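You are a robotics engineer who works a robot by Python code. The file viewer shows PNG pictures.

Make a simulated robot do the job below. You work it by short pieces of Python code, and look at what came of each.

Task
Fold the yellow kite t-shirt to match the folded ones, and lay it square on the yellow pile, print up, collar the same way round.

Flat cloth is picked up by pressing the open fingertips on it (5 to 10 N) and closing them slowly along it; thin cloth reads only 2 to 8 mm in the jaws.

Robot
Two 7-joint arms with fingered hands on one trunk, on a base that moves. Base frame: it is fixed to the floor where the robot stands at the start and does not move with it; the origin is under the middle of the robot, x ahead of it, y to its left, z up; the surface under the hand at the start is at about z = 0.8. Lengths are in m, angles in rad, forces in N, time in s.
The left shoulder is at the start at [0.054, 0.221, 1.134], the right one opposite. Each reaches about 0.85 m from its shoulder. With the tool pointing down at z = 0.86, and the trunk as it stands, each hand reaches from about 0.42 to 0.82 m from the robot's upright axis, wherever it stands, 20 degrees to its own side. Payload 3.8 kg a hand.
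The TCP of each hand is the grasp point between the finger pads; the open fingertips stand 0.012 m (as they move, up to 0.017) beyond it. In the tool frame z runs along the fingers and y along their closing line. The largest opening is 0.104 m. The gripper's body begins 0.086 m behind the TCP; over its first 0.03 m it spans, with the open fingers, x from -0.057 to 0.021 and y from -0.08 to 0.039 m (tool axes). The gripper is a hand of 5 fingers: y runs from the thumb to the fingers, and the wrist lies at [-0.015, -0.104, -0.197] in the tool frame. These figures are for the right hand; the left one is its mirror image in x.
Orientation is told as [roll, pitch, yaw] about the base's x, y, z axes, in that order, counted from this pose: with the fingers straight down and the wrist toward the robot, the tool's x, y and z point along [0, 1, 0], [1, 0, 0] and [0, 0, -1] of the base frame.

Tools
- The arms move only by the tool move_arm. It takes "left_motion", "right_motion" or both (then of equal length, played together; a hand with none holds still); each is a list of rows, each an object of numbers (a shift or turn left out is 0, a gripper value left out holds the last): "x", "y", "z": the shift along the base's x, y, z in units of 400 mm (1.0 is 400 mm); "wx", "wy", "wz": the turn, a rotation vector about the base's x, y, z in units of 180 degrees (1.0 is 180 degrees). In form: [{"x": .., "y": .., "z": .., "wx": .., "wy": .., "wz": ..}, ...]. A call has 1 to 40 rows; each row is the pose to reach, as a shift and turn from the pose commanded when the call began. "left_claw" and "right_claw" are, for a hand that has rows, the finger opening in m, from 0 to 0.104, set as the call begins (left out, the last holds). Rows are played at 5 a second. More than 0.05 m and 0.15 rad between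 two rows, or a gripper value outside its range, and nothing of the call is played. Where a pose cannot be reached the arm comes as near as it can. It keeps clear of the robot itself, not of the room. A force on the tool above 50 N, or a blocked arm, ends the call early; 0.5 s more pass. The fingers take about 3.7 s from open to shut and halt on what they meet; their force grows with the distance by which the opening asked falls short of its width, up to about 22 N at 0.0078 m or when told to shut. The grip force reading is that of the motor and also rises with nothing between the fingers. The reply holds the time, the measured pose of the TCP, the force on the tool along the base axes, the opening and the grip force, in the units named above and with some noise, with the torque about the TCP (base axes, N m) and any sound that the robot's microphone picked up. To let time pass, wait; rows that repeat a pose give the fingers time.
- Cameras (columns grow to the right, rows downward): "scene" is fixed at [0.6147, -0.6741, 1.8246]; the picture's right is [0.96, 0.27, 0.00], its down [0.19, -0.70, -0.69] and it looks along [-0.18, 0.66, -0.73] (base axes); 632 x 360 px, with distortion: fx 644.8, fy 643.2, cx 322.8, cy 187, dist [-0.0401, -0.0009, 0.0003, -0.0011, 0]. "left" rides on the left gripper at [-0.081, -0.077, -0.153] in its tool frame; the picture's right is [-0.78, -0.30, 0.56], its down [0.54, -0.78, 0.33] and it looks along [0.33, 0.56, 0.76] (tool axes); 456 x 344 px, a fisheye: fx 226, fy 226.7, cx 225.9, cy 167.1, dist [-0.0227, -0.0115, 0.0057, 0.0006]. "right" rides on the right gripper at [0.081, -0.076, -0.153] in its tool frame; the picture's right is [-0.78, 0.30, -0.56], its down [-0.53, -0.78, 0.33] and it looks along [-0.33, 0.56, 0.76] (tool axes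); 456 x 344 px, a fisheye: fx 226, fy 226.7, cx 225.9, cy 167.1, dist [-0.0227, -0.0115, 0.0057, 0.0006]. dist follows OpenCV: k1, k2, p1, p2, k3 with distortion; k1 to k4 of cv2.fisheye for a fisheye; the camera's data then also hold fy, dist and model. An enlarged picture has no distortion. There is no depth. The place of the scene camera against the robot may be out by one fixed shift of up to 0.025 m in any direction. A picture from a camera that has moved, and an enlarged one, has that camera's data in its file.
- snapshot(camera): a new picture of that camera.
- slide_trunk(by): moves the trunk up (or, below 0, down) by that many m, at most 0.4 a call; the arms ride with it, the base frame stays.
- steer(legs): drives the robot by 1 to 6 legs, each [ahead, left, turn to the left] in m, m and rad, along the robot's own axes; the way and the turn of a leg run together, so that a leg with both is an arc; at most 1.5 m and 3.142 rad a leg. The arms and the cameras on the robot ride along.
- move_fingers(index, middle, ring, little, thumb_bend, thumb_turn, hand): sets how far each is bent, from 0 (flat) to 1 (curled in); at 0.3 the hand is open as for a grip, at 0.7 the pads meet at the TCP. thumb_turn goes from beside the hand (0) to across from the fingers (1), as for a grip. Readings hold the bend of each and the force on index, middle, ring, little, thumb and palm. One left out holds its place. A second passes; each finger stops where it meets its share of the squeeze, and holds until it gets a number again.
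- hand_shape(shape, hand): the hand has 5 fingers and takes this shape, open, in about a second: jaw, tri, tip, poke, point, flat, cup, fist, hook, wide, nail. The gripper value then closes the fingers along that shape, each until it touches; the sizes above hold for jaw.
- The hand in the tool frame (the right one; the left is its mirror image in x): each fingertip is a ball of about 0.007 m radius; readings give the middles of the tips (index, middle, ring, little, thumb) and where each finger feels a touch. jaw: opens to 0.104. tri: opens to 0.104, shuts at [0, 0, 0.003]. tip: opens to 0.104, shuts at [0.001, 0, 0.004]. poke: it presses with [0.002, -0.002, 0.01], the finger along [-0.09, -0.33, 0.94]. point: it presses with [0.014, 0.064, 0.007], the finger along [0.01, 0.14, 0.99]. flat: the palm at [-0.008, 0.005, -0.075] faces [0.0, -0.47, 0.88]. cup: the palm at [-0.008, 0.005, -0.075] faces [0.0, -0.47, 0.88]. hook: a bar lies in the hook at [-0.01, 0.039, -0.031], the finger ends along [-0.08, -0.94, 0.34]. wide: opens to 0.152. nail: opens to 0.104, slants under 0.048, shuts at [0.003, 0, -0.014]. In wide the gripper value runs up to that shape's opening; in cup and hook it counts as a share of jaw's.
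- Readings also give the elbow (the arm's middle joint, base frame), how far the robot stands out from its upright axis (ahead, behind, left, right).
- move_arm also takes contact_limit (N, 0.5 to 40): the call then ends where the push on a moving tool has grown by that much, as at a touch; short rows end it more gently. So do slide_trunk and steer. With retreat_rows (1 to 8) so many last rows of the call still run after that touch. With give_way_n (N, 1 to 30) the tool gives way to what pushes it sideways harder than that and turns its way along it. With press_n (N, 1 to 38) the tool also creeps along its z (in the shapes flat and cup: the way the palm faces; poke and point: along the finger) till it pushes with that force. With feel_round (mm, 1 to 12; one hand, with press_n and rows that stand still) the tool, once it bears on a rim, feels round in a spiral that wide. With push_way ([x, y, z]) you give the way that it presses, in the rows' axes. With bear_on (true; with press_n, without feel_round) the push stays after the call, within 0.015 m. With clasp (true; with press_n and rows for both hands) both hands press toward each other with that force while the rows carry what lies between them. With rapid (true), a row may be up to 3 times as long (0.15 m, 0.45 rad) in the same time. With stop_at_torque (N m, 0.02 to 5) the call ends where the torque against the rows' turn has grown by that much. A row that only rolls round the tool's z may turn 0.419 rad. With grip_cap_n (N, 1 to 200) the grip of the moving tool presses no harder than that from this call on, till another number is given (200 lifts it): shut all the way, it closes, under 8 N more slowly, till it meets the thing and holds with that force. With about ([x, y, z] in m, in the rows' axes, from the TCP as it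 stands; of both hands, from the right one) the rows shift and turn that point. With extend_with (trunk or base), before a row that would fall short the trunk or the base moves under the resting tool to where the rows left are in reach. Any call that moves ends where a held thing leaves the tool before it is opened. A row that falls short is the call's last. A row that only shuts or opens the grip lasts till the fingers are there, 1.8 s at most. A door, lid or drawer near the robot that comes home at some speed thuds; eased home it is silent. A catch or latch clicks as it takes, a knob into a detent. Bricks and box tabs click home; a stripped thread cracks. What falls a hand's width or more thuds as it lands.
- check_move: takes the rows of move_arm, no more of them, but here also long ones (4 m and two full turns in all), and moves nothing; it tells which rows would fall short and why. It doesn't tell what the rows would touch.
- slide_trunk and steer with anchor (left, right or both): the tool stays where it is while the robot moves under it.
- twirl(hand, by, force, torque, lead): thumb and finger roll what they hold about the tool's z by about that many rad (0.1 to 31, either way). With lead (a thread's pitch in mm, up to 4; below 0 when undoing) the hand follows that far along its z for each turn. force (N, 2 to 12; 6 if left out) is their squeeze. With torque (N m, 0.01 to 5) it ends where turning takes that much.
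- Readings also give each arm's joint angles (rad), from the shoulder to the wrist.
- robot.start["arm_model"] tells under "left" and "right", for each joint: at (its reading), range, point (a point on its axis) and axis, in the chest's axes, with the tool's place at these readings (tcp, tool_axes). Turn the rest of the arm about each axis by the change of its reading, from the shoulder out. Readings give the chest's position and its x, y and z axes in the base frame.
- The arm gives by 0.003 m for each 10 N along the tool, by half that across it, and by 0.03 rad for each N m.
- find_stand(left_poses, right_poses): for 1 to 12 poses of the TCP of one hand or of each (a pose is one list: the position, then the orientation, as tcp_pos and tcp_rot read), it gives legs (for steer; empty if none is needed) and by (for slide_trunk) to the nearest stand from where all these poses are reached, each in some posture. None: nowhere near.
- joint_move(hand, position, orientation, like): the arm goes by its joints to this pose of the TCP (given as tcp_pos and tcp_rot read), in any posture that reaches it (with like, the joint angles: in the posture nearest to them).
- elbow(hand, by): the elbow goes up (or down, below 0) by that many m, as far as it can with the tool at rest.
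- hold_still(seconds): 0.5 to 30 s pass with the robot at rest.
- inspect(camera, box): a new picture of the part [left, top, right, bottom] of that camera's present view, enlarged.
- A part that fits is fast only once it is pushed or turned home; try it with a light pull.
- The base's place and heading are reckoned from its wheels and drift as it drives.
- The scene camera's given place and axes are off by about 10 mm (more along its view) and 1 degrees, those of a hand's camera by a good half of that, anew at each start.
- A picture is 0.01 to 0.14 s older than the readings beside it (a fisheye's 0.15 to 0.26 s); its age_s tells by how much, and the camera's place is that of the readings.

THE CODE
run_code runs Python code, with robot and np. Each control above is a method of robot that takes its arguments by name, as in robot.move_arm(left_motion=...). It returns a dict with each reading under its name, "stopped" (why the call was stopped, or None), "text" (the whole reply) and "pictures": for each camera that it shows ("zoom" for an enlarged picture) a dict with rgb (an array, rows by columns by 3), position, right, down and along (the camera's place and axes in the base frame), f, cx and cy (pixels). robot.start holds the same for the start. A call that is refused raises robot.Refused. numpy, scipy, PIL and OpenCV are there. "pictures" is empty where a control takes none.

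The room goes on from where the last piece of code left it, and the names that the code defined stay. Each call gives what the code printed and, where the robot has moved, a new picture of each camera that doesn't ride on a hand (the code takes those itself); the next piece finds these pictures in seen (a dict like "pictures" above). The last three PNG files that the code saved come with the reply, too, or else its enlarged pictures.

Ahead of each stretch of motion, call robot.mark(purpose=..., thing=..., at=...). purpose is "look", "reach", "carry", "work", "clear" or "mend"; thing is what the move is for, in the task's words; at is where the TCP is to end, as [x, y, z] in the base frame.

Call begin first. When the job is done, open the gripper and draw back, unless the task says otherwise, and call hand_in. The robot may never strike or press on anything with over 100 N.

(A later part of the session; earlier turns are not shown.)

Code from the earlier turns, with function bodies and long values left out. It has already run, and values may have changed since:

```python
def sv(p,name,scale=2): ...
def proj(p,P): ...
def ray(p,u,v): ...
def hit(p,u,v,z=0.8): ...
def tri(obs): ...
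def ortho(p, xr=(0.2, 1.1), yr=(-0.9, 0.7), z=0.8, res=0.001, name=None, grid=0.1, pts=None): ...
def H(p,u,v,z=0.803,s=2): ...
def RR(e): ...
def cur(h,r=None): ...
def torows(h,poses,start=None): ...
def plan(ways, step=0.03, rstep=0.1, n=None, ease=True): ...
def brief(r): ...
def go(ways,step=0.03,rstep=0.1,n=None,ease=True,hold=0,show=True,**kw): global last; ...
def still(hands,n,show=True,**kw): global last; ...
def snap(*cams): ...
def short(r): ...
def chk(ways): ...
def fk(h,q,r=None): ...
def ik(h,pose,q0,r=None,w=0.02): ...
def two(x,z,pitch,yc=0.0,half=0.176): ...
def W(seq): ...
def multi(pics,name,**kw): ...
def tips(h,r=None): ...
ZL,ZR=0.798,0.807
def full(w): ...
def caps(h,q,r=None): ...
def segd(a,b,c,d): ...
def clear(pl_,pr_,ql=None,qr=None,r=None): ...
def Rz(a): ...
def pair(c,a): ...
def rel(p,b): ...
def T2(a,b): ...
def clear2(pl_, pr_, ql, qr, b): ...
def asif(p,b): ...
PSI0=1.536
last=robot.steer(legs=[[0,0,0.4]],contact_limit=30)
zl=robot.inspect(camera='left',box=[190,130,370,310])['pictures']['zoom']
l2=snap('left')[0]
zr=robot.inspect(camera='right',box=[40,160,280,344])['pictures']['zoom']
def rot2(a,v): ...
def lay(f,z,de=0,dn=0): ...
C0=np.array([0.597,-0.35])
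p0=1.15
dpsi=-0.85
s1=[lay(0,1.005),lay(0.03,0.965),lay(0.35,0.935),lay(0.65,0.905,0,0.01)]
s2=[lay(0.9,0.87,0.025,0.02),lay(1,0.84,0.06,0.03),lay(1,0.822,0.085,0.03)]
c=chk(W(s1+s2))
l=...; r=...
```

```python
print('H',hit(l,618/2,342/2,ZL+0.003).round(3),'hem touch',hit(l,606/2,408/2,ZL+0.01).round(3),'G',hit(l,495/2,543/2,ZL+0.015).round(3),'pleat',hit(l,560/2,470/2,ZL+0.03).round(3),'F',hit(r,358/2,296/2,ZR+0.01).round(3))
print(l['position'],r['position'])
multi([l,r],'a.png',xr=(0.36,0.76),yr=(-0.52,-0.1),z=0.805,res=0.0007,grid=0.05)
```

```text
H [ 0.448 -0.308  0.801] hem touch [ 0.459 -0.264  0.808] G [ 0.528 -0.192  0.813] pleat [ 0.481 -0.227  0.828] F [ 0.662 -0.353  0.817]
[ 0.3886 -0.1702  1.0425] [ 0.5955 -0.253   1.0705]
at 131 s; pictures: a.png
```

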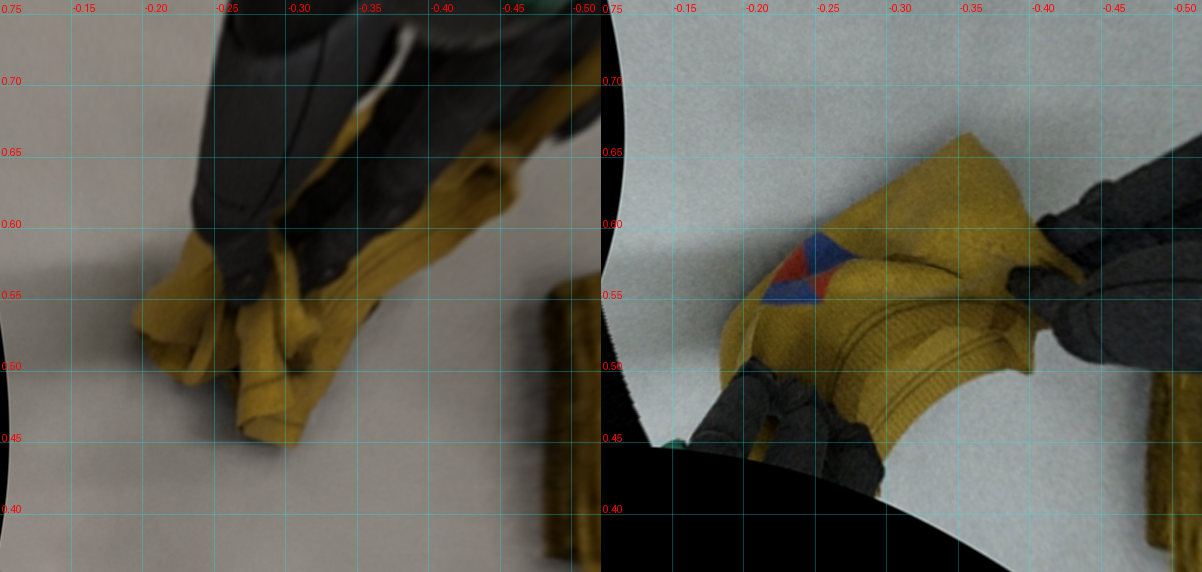

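```python
sv(robot.inspect(camera='left',box=[235,145,325,235])['pictures']['zoom'],'a.png',2)
sv(robot.inspect(camera='left',box=[210,190,300,280])['pictures']['zoom'],'b.png',2)
```

```text
at 131 s; pictures: a.png, b.png
```

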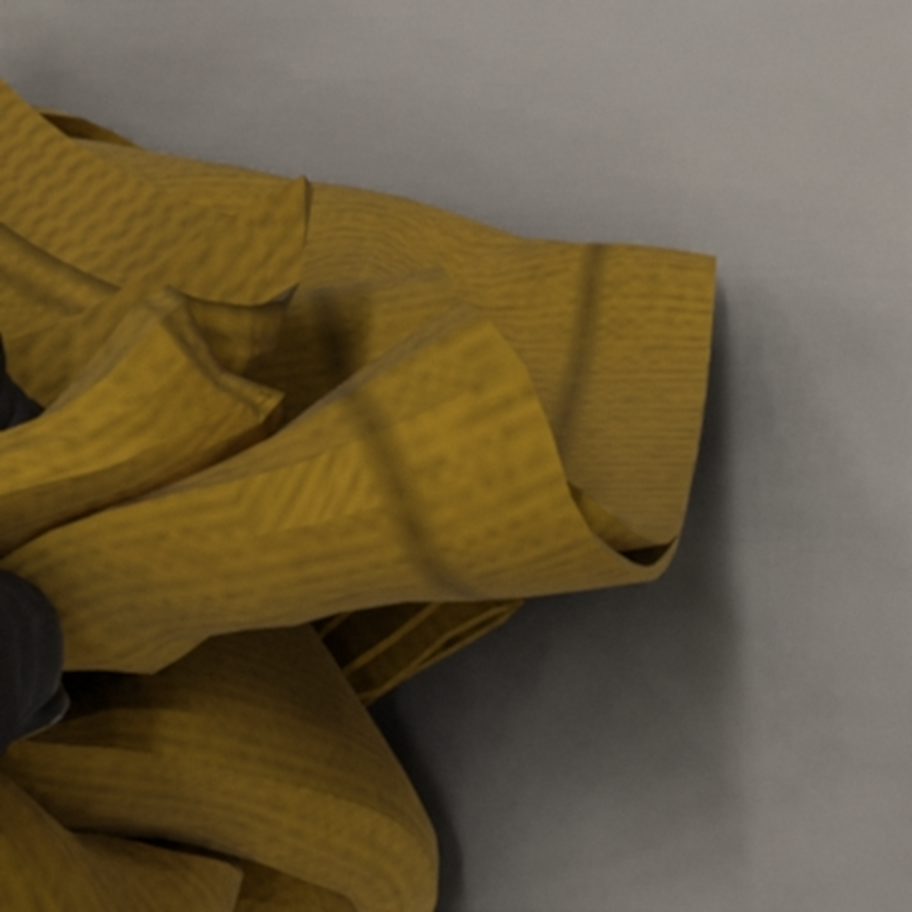

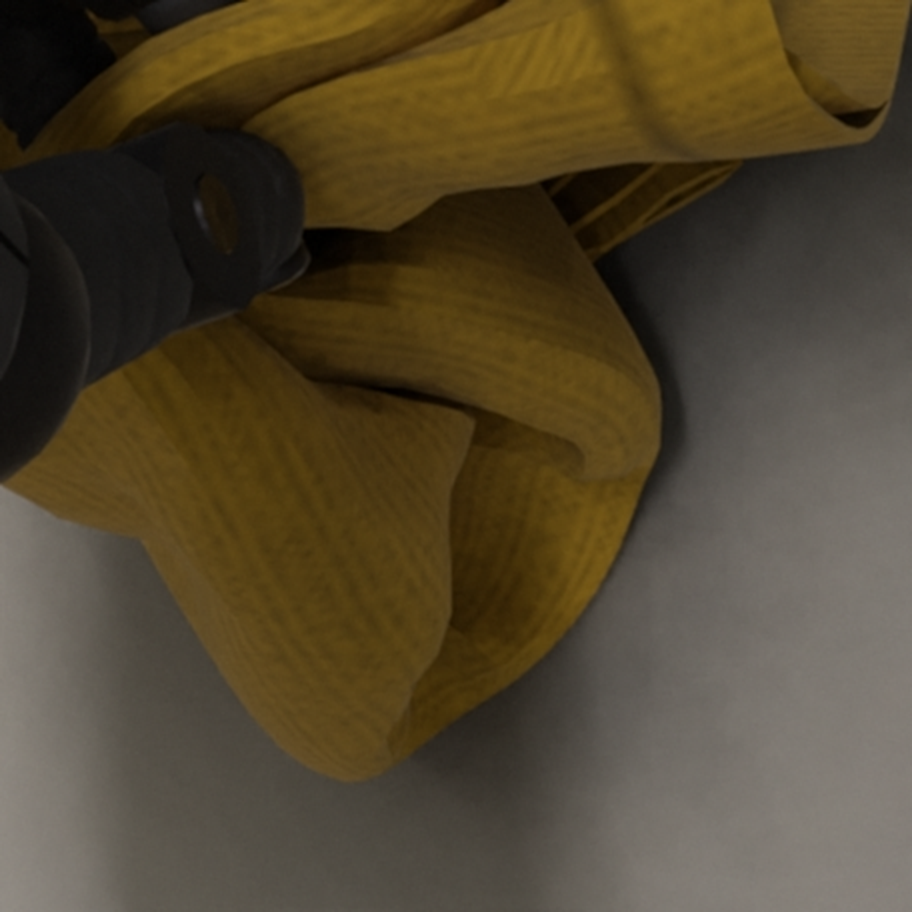

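```python
dpsi=-0.7
s2=[lay(0.92,0.872,0.035,0.02),lay(1,0.842,0.07,0.03),lay(1,0.818,0.095,0.035)]
print(np.round([s[0] for s in s2],3),np.round([s[1] for s in s2],3))
c=chk(W(s2))
if 'every row' in c['text']:
    go(W(s2),step=0.012,rstep=0.06)
    l,r=snap('left','right'); sv(l,'a.png');sv(r,'b.png')
    sv(robot.inspect(camera='left',box=[170,100,380,310])['pictures']['zoom'],'c.png',2)
```

```text
[[ 0.443 -0.218  0.869  0.    -0.145 -1.33 ]
 [ 0.404 -0.216  0.839  0.    -0.145 -1.386]
 [ 0.379 -0.223  0.815  0.    -0.145 -1.386]] [[ 0.518 -0.34   0.875 -0.002  0.153 -0.782]
 [ 0.472 -0.342  0.845 -0.002  0.153 -0.838]
 [ 0.448 -0.348  0.821 -0.002  0.153 -0.838]]
every row is in reach
t 134.1 stopped None
left [0.3788, -0.2225, 0.8168] [0.004, -0.152, -1.388] F [0.8, 0.2, 3.0] gap 0.0003 gf 22.2 ff [0.0, 0.0, 0.0, 0.0, 0.0, 0.1]
right [0.4477, -0.3485, 0.821] [-0.002, 0.15, -0.841] F [0.0, 0.2, 0.1] gap 0.0 gf 21.7 ff [0.0, 0.0, 0.0, 0.1, 0.0, 0.0]
["left joints allow a turn about the tool's z of: [2.094, -2.443]", "right joints allow a turn about the tool's z of: [1.222, -4.538]"]
at 134 s; pictures: scene, a.png, b.png, c.png
```

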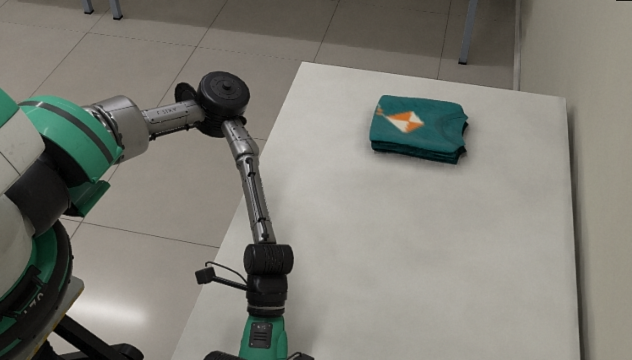

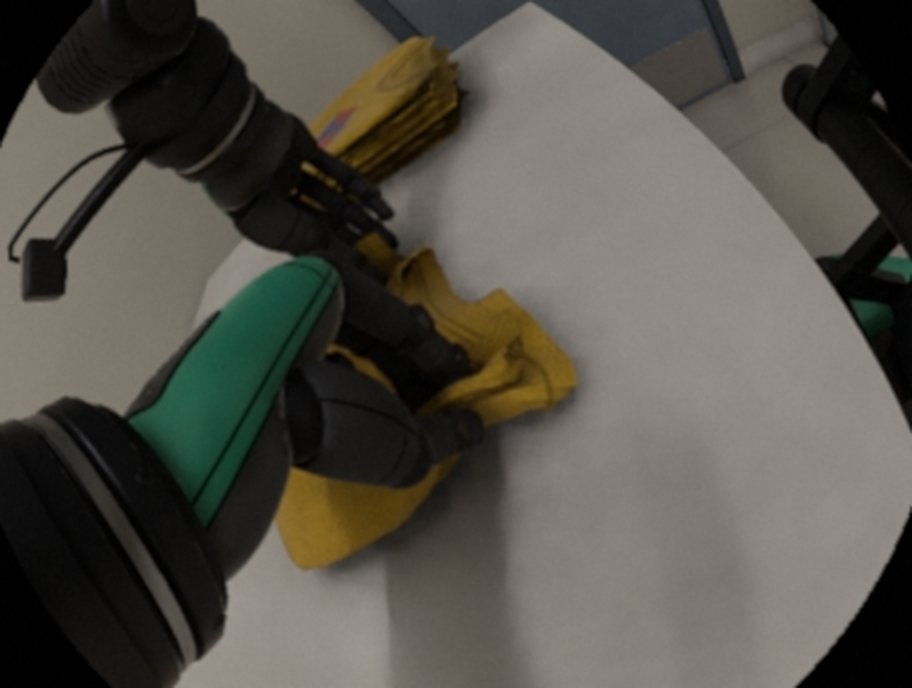

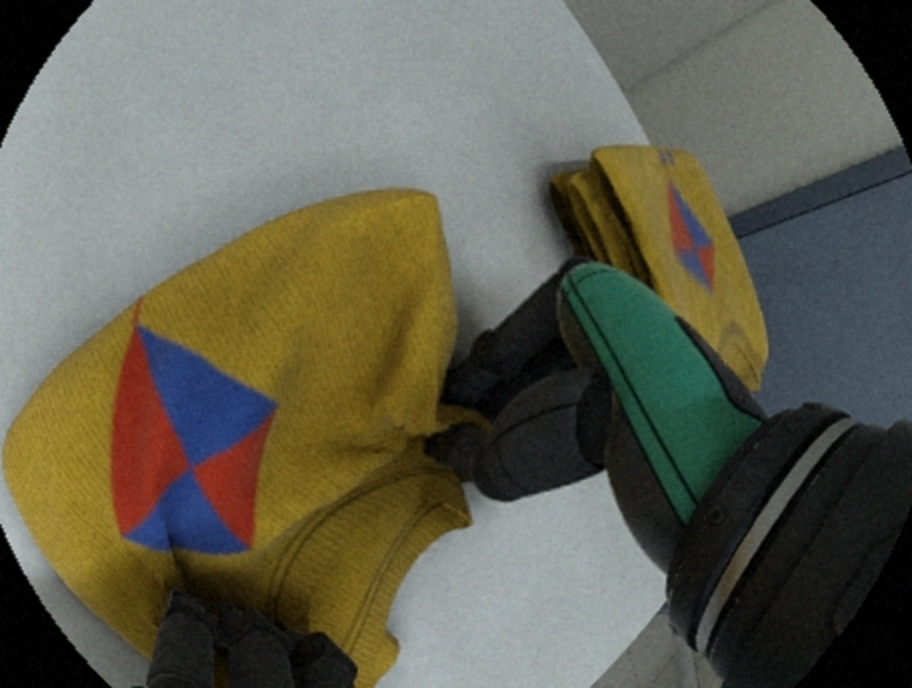

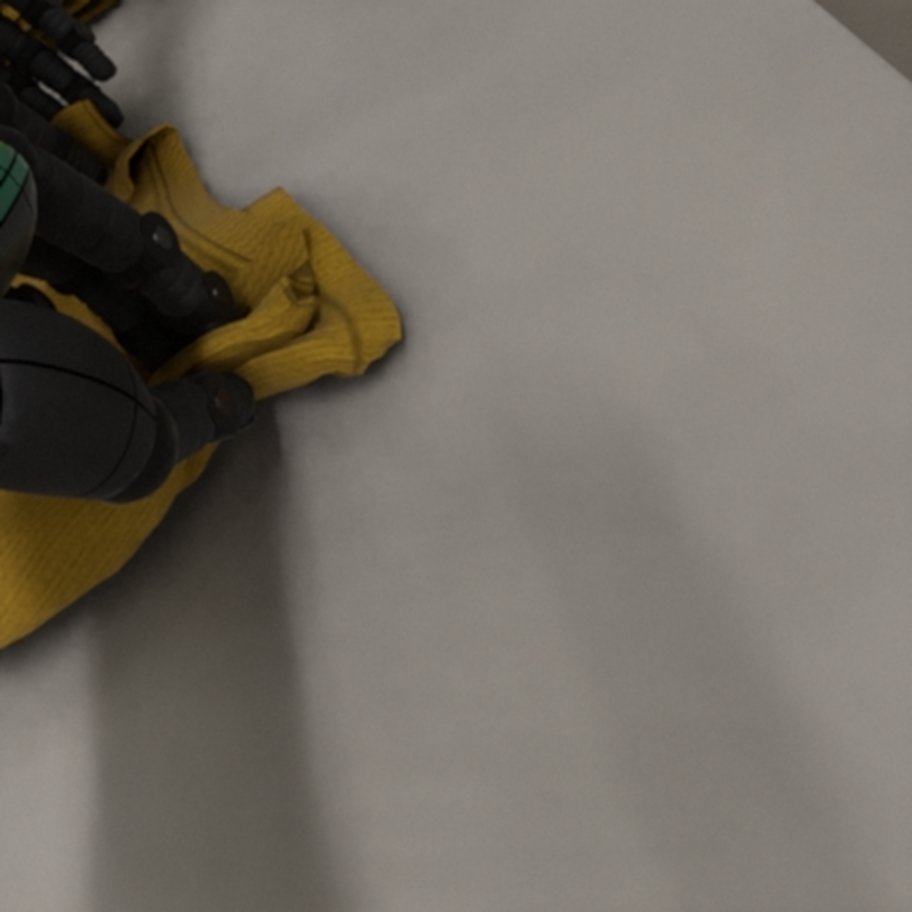

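```python
robot.mark(purpose='mend',thing='yellow kite t-shirt (left hand lets the hem go and retakes the shoulder alone)',at=[0.379,-0.223,0.825])
sv(robot.inspect(camera='left',box=[190,150,300,260])['pictures']['zoom'],'a.png',2)
cl=cur('left')
go({'left':[cl+[0,0,0.012,0,0,0]]},n=6,ease=False,left_claw=0.028)
sv(robot.inspect(camera='left',box=[190,150,300,260])['pictures']['zoom'],'b.png',2)
sv(robot.inspect(camera='right',box=[0,200,220,344])['pictures']['zoom'],'c.png',2)
```

```text
t 135.8 stopped None
left [0.3785, -0.2222, 0.8271] [0.004, -0.15, -1.389] F [-0.1, 0.1, -0.6] gap 0.0279 gf 5.9 ff [0.1, 0.0, 0.0, 0.0, 0.0, 0.0]
right [0.4479, -0.3485, 0.8213] [-0.002, 0.15, -0.841] F [0.0, -0.1, 0.1] gap 0.0 gf 22.0 ff [0.0, 0.0, 0.1, 0.0, 0.0, 0.1]
["left joints allow a turn about the tool's z of: [2.094, -2.443]"]
at 136 s; pictures: scene, a.png, b.png, c.png
```

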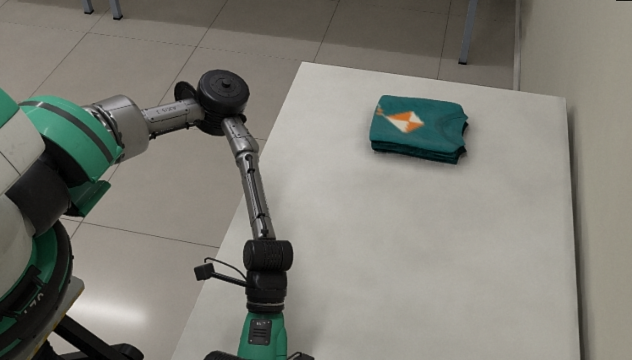

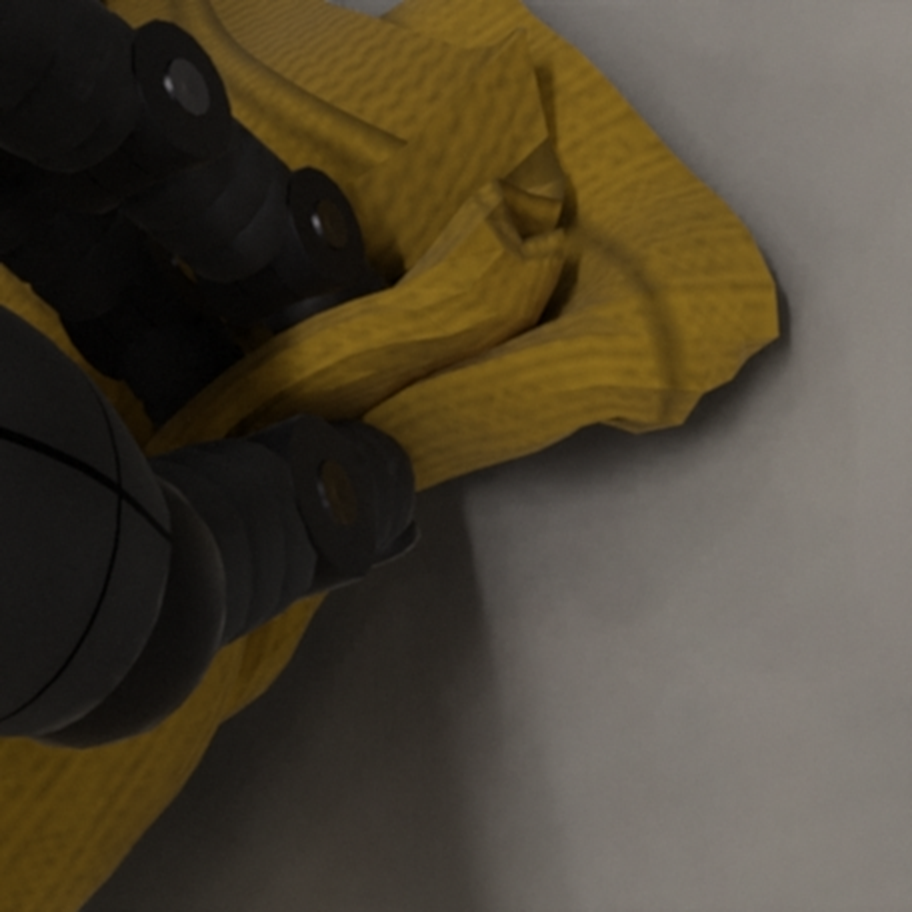

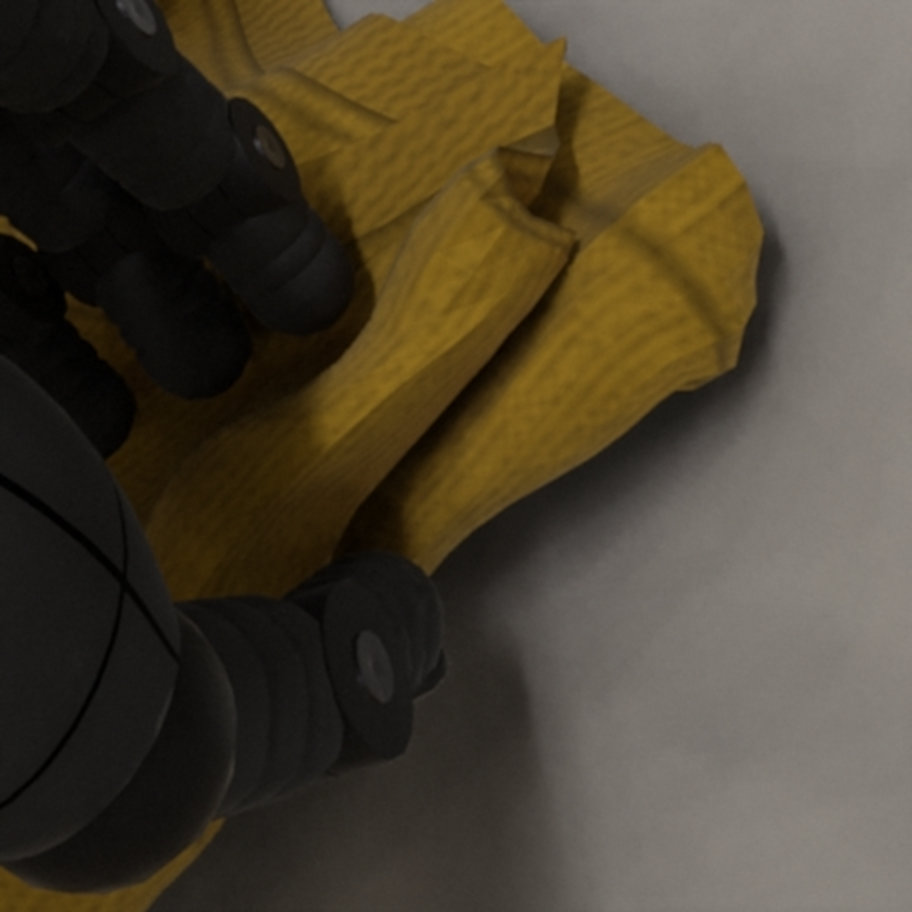

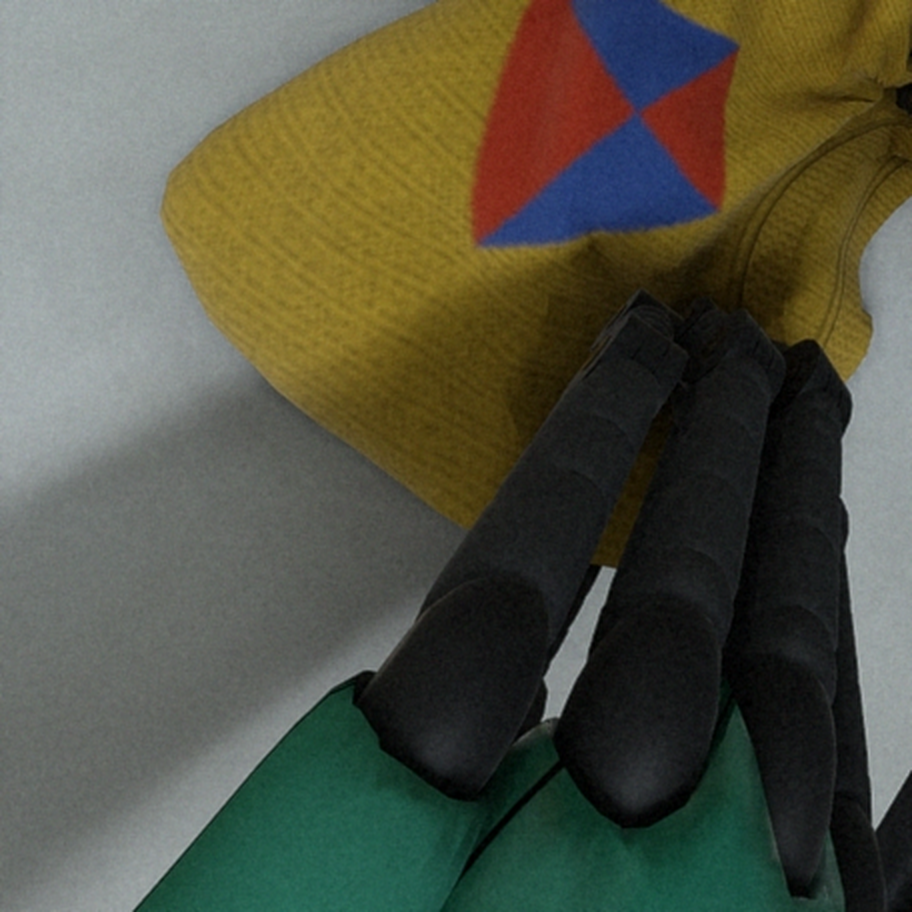

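```python
cl=cur('left')
go({'left':[cl+[0,0,0.001,0,0.04,0]]},n=3,ease=False,left_claw=0.013)
sv(robot.inspect(camera='left',box=[190,150,300,260])['pictures']['zoom'],'a.png',2)
```

```text
t 137.1 stopped None
left [0.3784, -0.2223, 0.8287] [0.007, -0.11, -1.39] F [0.2, 0.2, -0.5] gap 0.0118 gf 5.9 ff [0.0, 0.1, 0.1, 0.0, 0.0, 0.1]
right [0.4478, -0.3485, 0.8213] [-0.002, 0.15, -0.841] F [0.1, 0.0, 0.2] gap 0.0 gf 21.4 ff [0.0, 0.0, 0.1, 0.1, 0.0, 0.0]
["left joints allow a turn about the tool's z of: [2.094, -2.443]"]
at 137 s; pictures: scene, a.png
```

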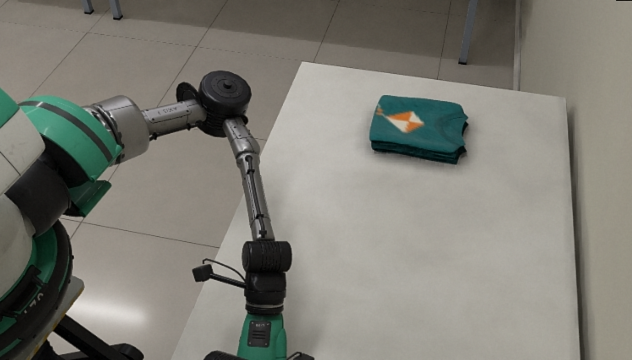

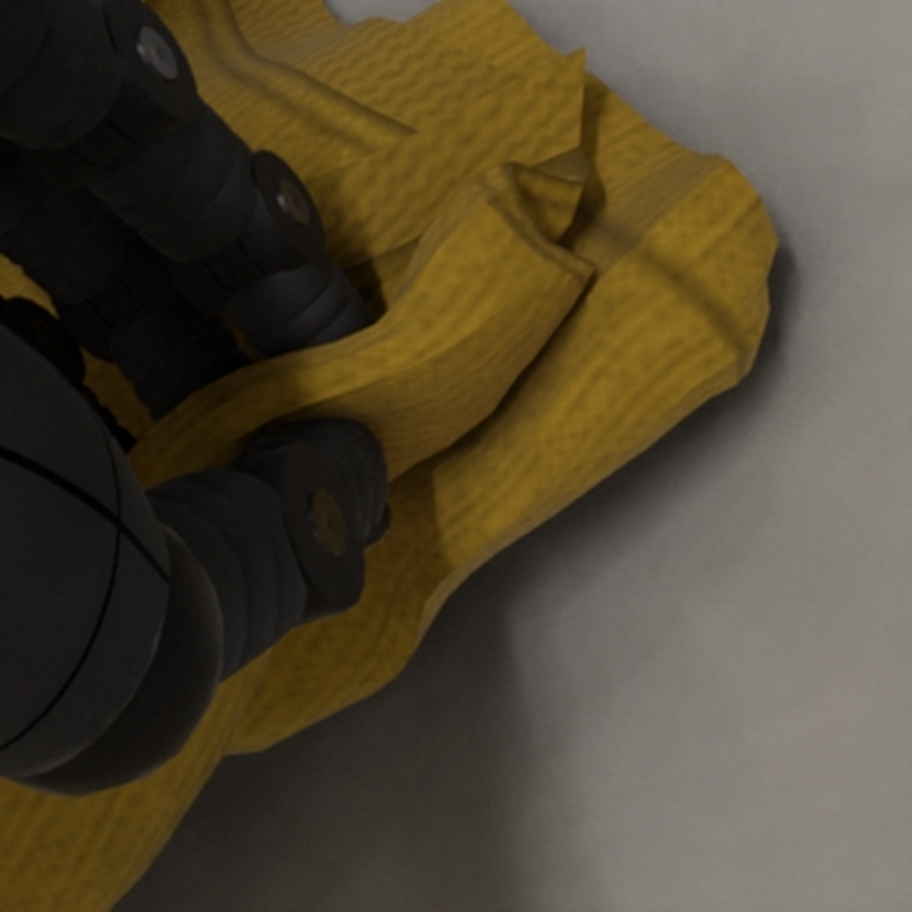

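```python
cl=cur('left')
go({'left':[cl+[0,0,-0.004,0,0,0]]},n=2,ease=False,hold=3,left_claw=0.0)
sv(robot.inspect(camera='left',box=[190,150,300,260])['pictures']['zoom'],'a.png',2)
# pair template from the present grip
HL,HR=cur('left'),cur('right'); HC=(HL[:3]+HR[:3])/2; PSI0=0.45
print(HL,HR,last['trunk travel left (down, up)'],last['robot x, y, heading'])
bN=list(last['robot x, y, heading'])
import copy
def shifted(dz):
    r_=dict(last); r_['chest position']=list(np.array(last['chest position'])+[0,0,dz]); return r_
def ev_(way,dz,b=None):
    b=b or bN; ql,qr=np.array(last['left_joint angles']),np.array(last['right_joint angles'])
    for c,psi in way:
        a_,b_=[asif(p,b) for p in pair(c,psi-PSI0)]; r_=shifted(dz)
        sl=ik('left',a_,ql,r_); sr=ik('right',b_,qr,r_); ql,qr=sl[0],sr[0]
        cl_,cr_=caps('left',ql,r_),caps('right',qr,r_)
        D=min(segd(a[0],a[1],x[0],x[1])-a[2]-x[2] for a in cl_.values() for x in cr_.values())
        print('  ',c,'err',round(sl[1],3),round(sr[1],3),round(sl[2],2),round(sr[2],2),'L',ql[[1,3,5]].round(2),'R',qr[[1,3,5]].round(2),'clear',round(D,3))
way=[((0.46,-0.27,1.0),0.45),((0.48,-0.28,1.21),0.4),((0.36,-0.58,1.25),0.05),((0.38,-0.58,1.19),0.05),((0.57,-0.575,1.0),0.05),((0.415,-0.58,0.86),0.05)]
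for hd in (-0.096,-0.4):
  for dz in (0,0.12,0.22):
    print(hd,dz); ev_(way,dz,(bN[0],bN[1],hd))
```

```text
t 138.4 stopped None
left [0.3787, -0.2227, 0.8243] [0.005, -0.11, -1.389] F [0.2, -0.4, -0.2] gap 0.0075 gf 21.4 ff [0.1, 0.1, 0.0, 0.0, 0.1, 0.1]
right [0.4479, -0.3485, 0.8212] [-0.002, 0.15, -0.841] F [0.1, 0.0, 0.3] gap 0.0 gf 22.0 ff [0.0, 0.1, 0.0, 0.1, 0.0, 0.1]
["left joints allow a turn about the tool's z of: [2.094, -2.443]"]
[ 0.3787 -0.2227  0.8243  0.005  -0.11   -1.389 ] [ 0.4479 -0.3485  0.8212 -0.002   0.15   -0.841 ] [-0.214, 0.242] [-0.035, -0.2814, -0.096]
-0.096 0
   (0.46, -0.27, 1.0) err 0.0 0.0 0.0 0.0 L [ 1.11  2.01 -1.08] R [ 0.23  1.49 -1.95] clear 0.048
   (0.48, -0.28, 1.21) err 0.0 0.0 0.0 0.0 L [ 0.8   1.54 -1.51] R [ 0.05  0.95 -1.99] clear 0.048
   (0.36, -0.58, 1.25) err 0.0 0.001 0.0 0.0 L [-0.04  1.03 -1.42] R [ 0.87  1.61 -1.99] clear 0.048
   (0.38, -0.58, 1.19) err 0.0 0.0 0.0 0.0 L [ 0.02  1.15 -1.33] R [ 0.92  1.72 -1.88] clear 0.048
   (0.57, -0.575, 1.0) err 0.014 0.0 0.08 0.0 L [-0.32  0.19 -1.31] R [ 0.53  1.13 -1.42] clear 0.053
   (0.415, -0.58, 0.86) err 0.0 0.0 0.0 0.0 L [ 0.12  1.28 -0.9 ] R [ 0.97  1.92 -1.32] clear 0.048
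-0.096 0.12
   (0.46, -0.27, 1.0) err 0.0 0.0 0.0 0.0 L [ 1.12  2.   -0.85] R [ 0.25  1.51 -1.78] clear 0.048
   (0.48, -0.28, 1.21) err 0.0 0.0 0.0 0.0 L [ 0.96  1.79 -1.28] R [ 0.19  1.3  -1.99] clear 0.048
   (0.36, -0.58, 1.25) err 0.0 0.0 0.0 0.0 L [ 0.1   1.38 -1.21] R [ 1.14  1.94 -1.99] clear 0.048
   (0.38, -0.58, 1.19) err 0.0 0.0 0.0 0.0 L [ 0.13  1.4  -1.14] R [ 1.15  1.97 -1.86] clear 0.048
   (0.57, -0.575, 1.0) err 0.015 0.0 0.08 0.0 L [-0.32  0.19 -1.17] R [ 0.61  1.15 -1.36] clear 0.051
   (0.415, -0.58, 0.86) err 0.0 0.0 0.0 0.0 L [ 0.04  1.06 -0.8 ] R [ 0.96  1.77 -1.24] clear 0.048
-0.096 0.22
   (0.46, -0.27, 1.0) err 0.0 0.0 0.0 0.0 L [ 1.05  1.87 -0.69] R [ 0.22  1.4  -1.61] clear 0.048
   (0.48, -0.28, 1.21) err 0.0 0.0 0.0 0.0 L [ 1.03  1.89 -1.1 ] R [ 0.23  1.42 -1.92] clear 0.048
   (0.36, -0.58, 1.25) err 0.0 0.0 0.0 0.0 L [ 0.16  1.53 -1.07] R [ 1.27  2.1  -1.99] clear 0.048
   (0.38, -0.58, 1.19) err 0.0 0.0 0.0 0.0 L [ 0.16  1.48 -1.01] R [ 1.25  2.08 -1.86] clear 0.048
   (0.57, -0.575, 1.0) err 0.024 0.0 0.12 0.0 L [-0.31  0.19 -1.01] R [ 0.59  1.03 -1.37] clear 0.051
   (0.415, -0.58, 0.86) err 0.0 0.0 0.0 0.0 L [-0.16  0.61 -0.79] R [ 0.89  1.52 -1.22] clear 0.048
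-0.4 0
   (0.46, -0.27, 1.0) err 0.0 0.0 0.0 0.0 L [ 1.67  2.25 -0.99] R [-0.21  1.12 -1.81] clear 0.048
   (0.48, -0.28, 1.21) err 0.0 0.01 0.0 0.05 L [ 1.25  1.79 -1.56] R [-0.38  0.54 -1.81] clear 0.05
   (0.36, -0.58, 1.25) err 0.0 0.0 0.0 0.0 L [ 0.38  1.39 -1.39] R [ 0.55  1.33 -1.99] clear 0.048
   (0.38, -0.58, 1.19) err 0.0 0.0 0.0 0.0 L [ 0.46  1.5  -1.31] R [ 0.58  1.44 -1.89] clear 0.048
   (0.57, -0.575, 1.0) err 0.0 0.0 0.0 0.0 L [ 0.34  0.9  -1.25] R [-0.12  0.3  -1.48] clear 0.048
   (0.415, -0.58, 0.86) err 0.0 0.0 0.0 0.0 L [ 0.58  1.65 -0.84] R [ 0.59  1.62 -1.39] clear 0.048
-0.4 0.12
   (0.46, -0.27, 1.0) err 0.0 0.0 0.0 0.0 L [ 1.65  2.23 -0.69] R [-0.19  1.14 -1.66] clear 0.048
   (0.48, -0.28, 1.21) err 0.0 0.0 0.0 0.0 L [ 1.48  2.04 -1.26] R [-0.31  0.84 -1.88] clear 0.048
   (0.36, -0.58, 1.25) err 0.0 0.0 0.0 0.0 L [ 0.53  1.7  -1.18] R [ 0.72  1.67 -1.99] clear 0.048
   (0.38, -0.58, 1.19) err 0.0 0.0 0.0 0.0 L [ 0.57  1.73 -1.1 ] R [ 0.71  1.7  -1.88] clear 0.048
   (0.57, -0.575, 1.0) err 0.0 0.0 0.0 0.0 L [ 0.34  0.88 -1.1 ] R [-0.06  0.39 -1.36] clear 0.048
   (0.415, -0.58, 0.86) err 0.0 0.0 0.0 0.0 L [ 0.5   1.46 -0.68] R [ 0.56  1.46 -1.35] clear 0.048
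-0.4 0.22
   (0.46, -0.27, 1.0) err 0.0 0.0 0.0 0.0 L [ 1.53  2.1  -0.47] R [-0.23  1.01 -1.5 ] clear 0.048
   (0.48, -0.28, 1.21) err 0.0 0.0 0.0 0.0 L [ 1.57  2.14 -1.01] R [-0.24  1.02 -1.79] clear 0.048
   (0.36, -0.58, 1.25) err 0.0 0.0 0.0 0.0 L [ 0.59  1.84 -1.02] R [ 0.77  1.83 -1.99] clear 0.048
   (0.38, -0.58, 1.19) err 0.0 0.0 0.0 0.0 L [ 0.61  1.8  -0.94] R [ 0.74  1.79 -1.88] clear 0.048
   (0.57, -0.575, 1.0) err 0.0 0.006 0.0 0.03 L [ 0.22  0.66 -1.03] R [-0.16  0.2  -1.18] clear 0.049
   (0.415, -0.58, 0.86) err 0.0 0.0 0.0 0.0 L [ 0.37  1.16 -0.61] R [ 0.45  1.19 -1.25] clear 0.048
at 139 s; pictures: scene, a.png
```

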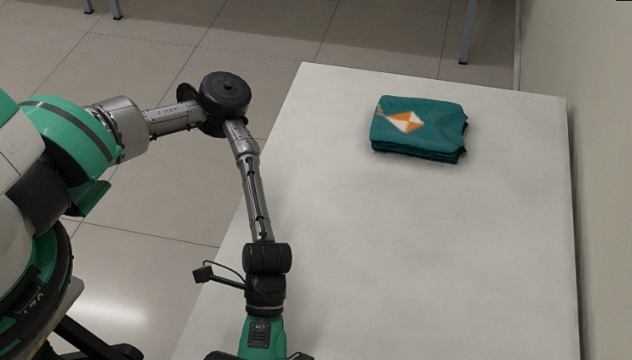

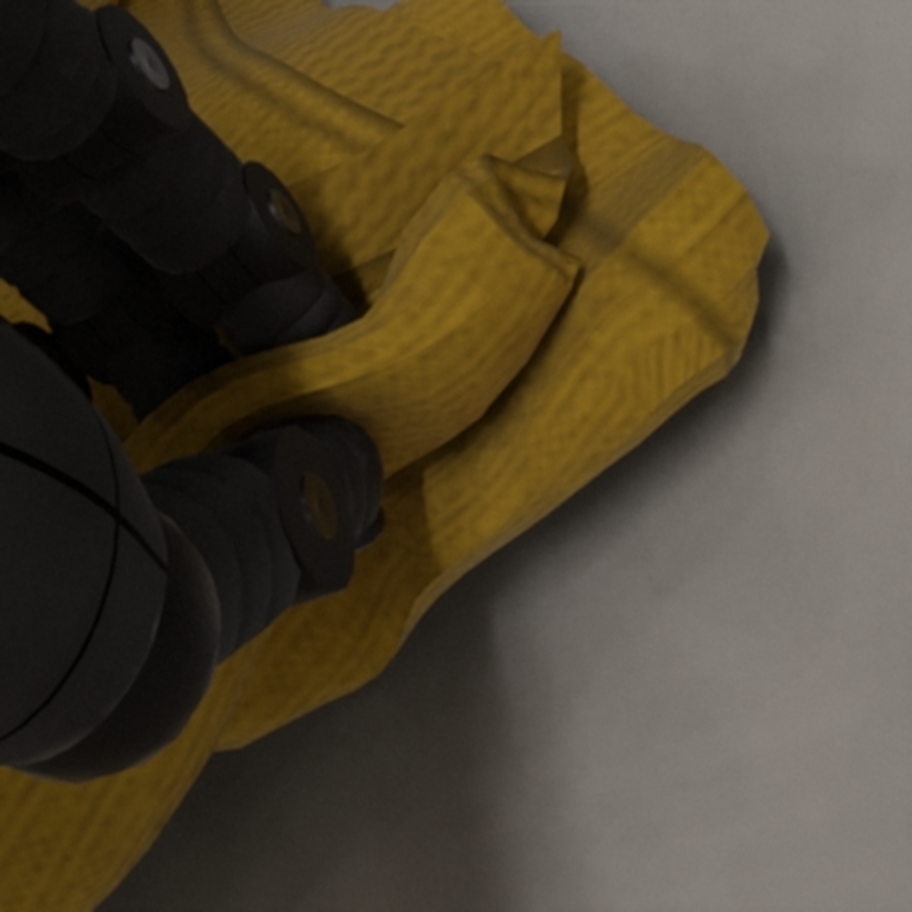

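```python
robot.mark(purpose='mend',thing='yellow kite t-shirt (hang it by the shoulders to straighten the hem half)',at=[0.47,-0.38,1.21])
def PP(c,psi): return pair(c,psi-PSI0)
s1=[PP((0.43,-0.28,0.88),0.45),PP((0.48,-0.28,1.0),0.5)]
s2=[PP((0.46,-0.31,1.12),0.5),PP((0.44,-0.33,1.21),0.5)]
c=chk(W(s1+s2))
if 'every row' in c['text']:
    go(W(s1),step=0.014)
    l,r=snap('left','right'); sv(l,'a.png');sv(r,'b.png')
```

```text
every row is in reach
t 142.8 stopped None
left [0.442, -0.2188, 1.0015] [0.002, -0.11, -1.337] F [-0.1, 0.1, -0.4] gap 0.0073 gf 21.9 ff [0.1, 0.0, 0.1, 0.0, 0.0, 0.0]
right [0.518, -0.3405, 0.9978] [0.0, 0.145, -0.792] F [-0.2, 0.5, -0.7] gap 0.0 gf 22.0 ff [0.0, 0.1, 0.0, 0.1, 0.1, 0.0]
["left joints allow a turn about the tool's z of: [2.094, -2.443]", "right joints allow a turn about the tool's z of: [1.047, -2.967]"]
at 143 s; pictures: scene, a.png, b.png
```

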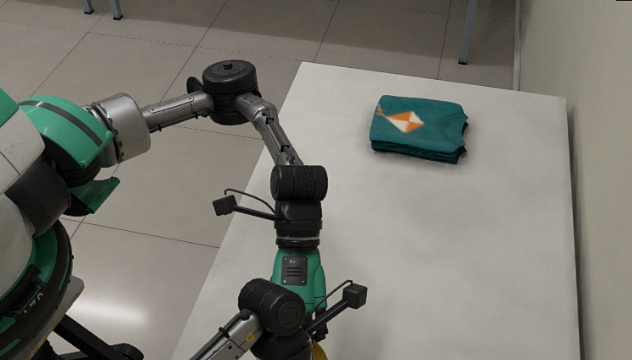

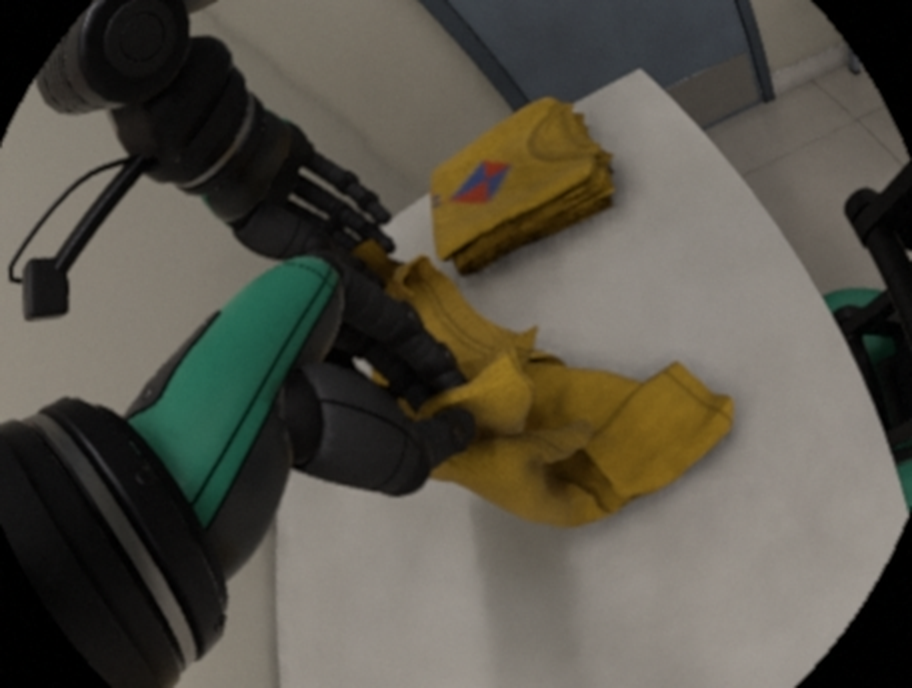

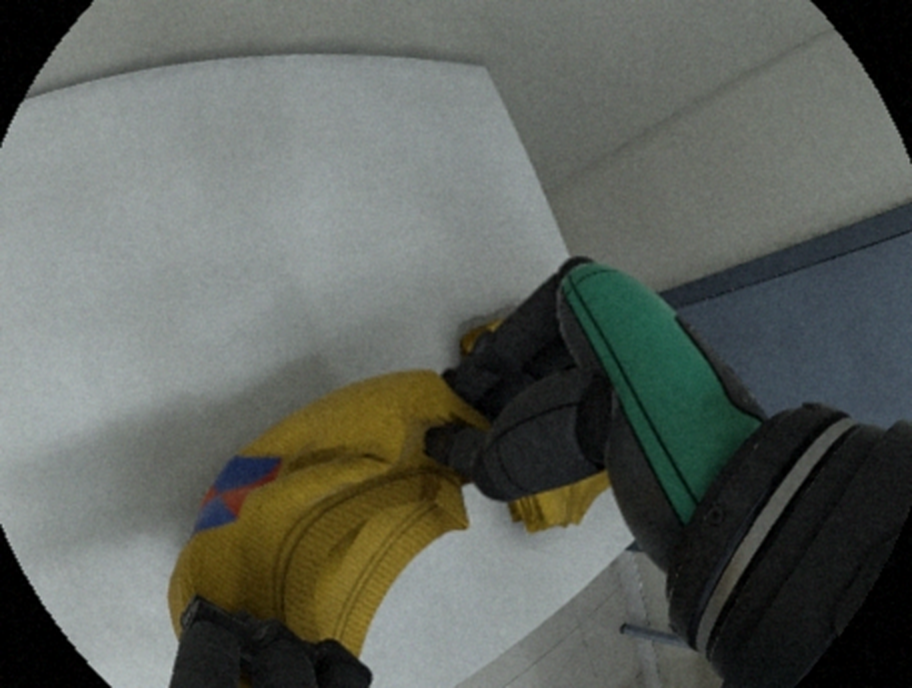

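```python
s2=[PP((0.46,-0.30,1.12),0.5),PP((0.44,-0.32,1.225),0.5)]
c=chk(W(s2))
if 'every row' in c['text']:
    go(W(s2),step=0.016,hold=2)
    l,r=snap('left','right'); sv(l,'a.png');sv(r,'b.png')
    sv(robot.inspect(camera='left',box=[200,140,360,300])['pictures']['zoom'],'c.png',2)
```

```text
every row is in reach
t 147.3 stopped None
left [0.4028, -0.2592, 1.2267] [0.002, -0.112, -1.335] F [0.2, 0.1, -1.1] gap 0.0073 gf 22.0 ff [0.0, 0.0, 0.1, 0.0, 0.0, 0.0]
right [0.4771, -0.3813, 1.2237] [-0.002, 0.148, -0.792] F [-0.3, 0.7, -0.9] gap 0.0 gf 21.4 ff [0.0, 0.0, 0.0, 0.0, 0.1, 0.0]
["left joints allow a turn about the tool's z of: [1.396, -2.443]", "right joints allow a turn about the tool's z of: [0.524, -2.618]"]
at 149 s; pictures: scene, a.png, b.png, c.png
```

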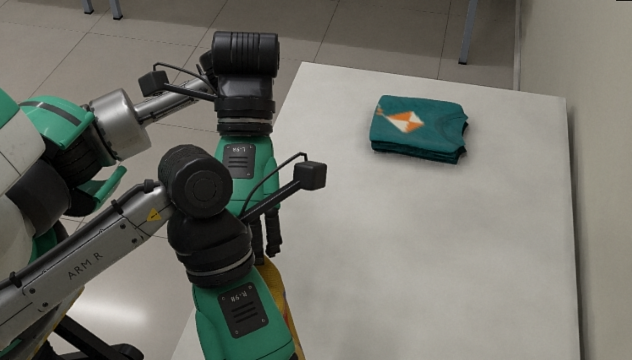

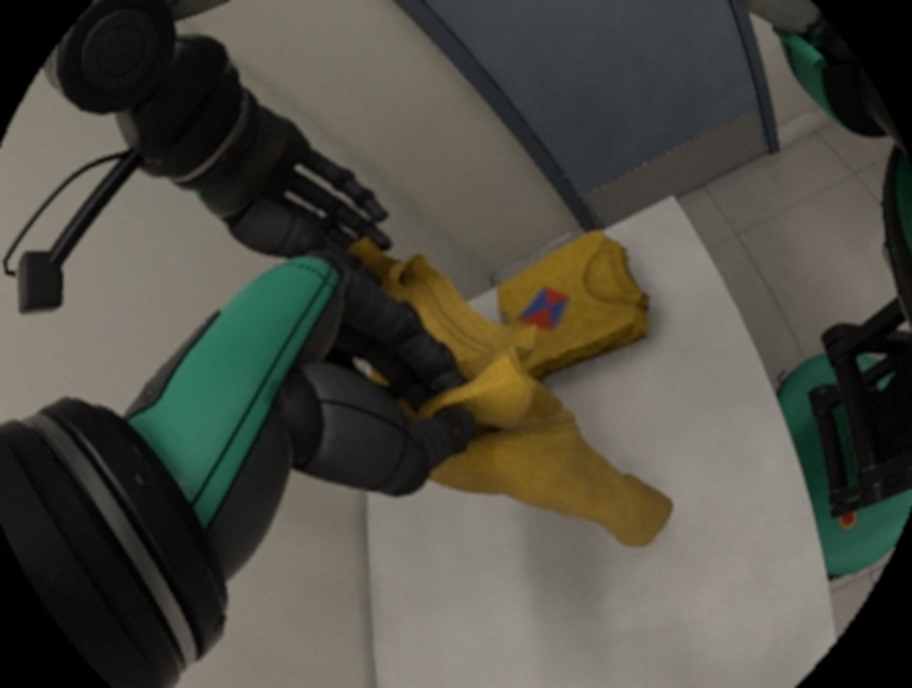

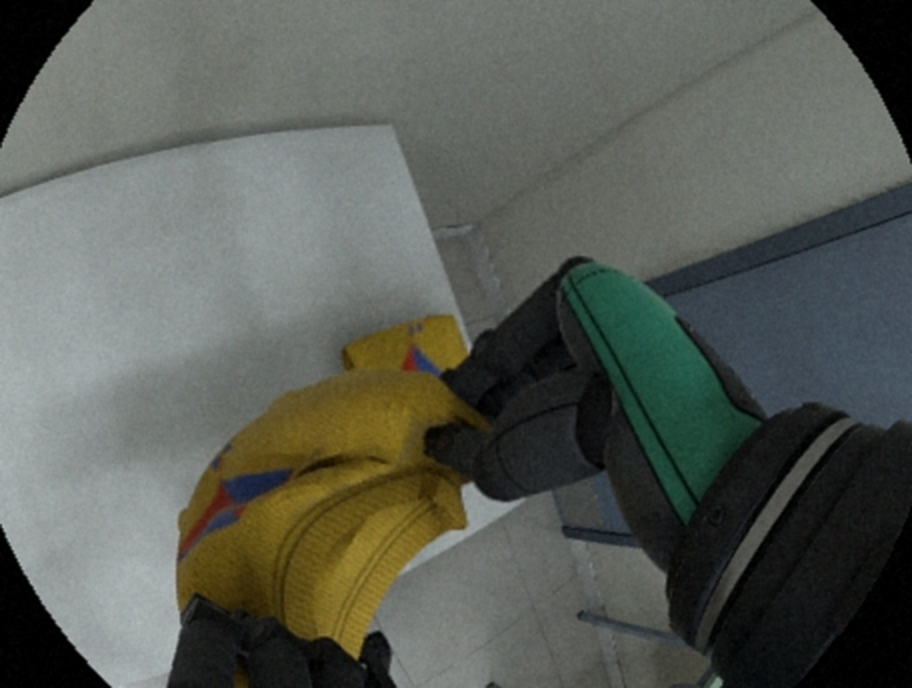

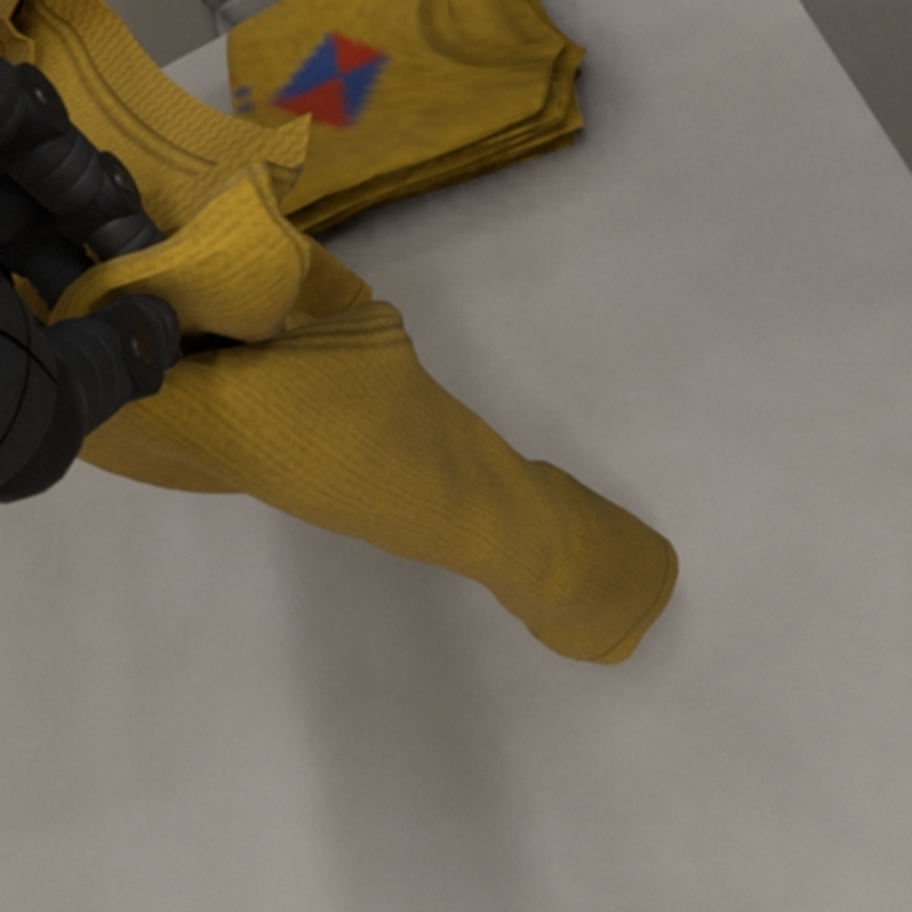

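```python
l=snap('left')[0]
for z in (0.88,0.86,0.84): print(z,'flap corner',hit(l,672/2,510/2,z).round(3),'fold corner',hit(l,632/2,545/2,z).round(3))
print(l['position'])
way=[((0.37,-0.50,1.25),0.2),((0.36,-0.585,1.245),0.05),((0.365,-0.585,1.20),0.05),((0.47,-0.58,1.13),0.05),((0.585,-0.575,1.01),0.05),((0.5,-0.578,0.94),0.05),((0.415,-0.582,0.86),0.05),((0.415,-0.582,0.95),0.05)]
for hd in (-0.096,-0.2,-0.3,-0.38):
    b=(bN[0],bN[1],hd); print(hd)
    chk(W([[asif(p,b) for p in PP(c,psi)] for c,psi in way]))
```

```text
0.88 flap corner [ 0.372 -0.242  0.88 ] fold corner [ 0.421 -0.215  0.88 ]
0.86 flap corner [ 0.375 -0.245  0.86 ] fold corner [ 0.426 -0.217  0.86 ]
0.84 flap corner [ 0.378 -0.247  0.84 ] fold corner [ 0.431 -0.218  0.84 ]
[ 0.302  -0.1881  1.3696]
-0.096
left hand would fall short: row 5, 6 (row 5: the arm is stretched; short by 0.092 m and 0.0 rad; another posture of the arm reaches the last pose; with extend_with the robot looks for a place from which the rows are in reach)
-0.2
left hand would fall short: row 5 (row 5: the arm is stretched; short by 0.04 m and 0.0 rad; another posture of the arm reaches the last pose; with extend_with the robot looks for a place from which the rows are in reach)
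-0.3
every row is in reach
-0.38
right hand would fall short: row 5 (row 5: the arm is stretched; short by 0.02 m and 0.0 rad; another posture of the arm reaches the last pose; with extend_with the robot looks for a place from which the rows are in reach)
at 150 s; pictures: scene
```

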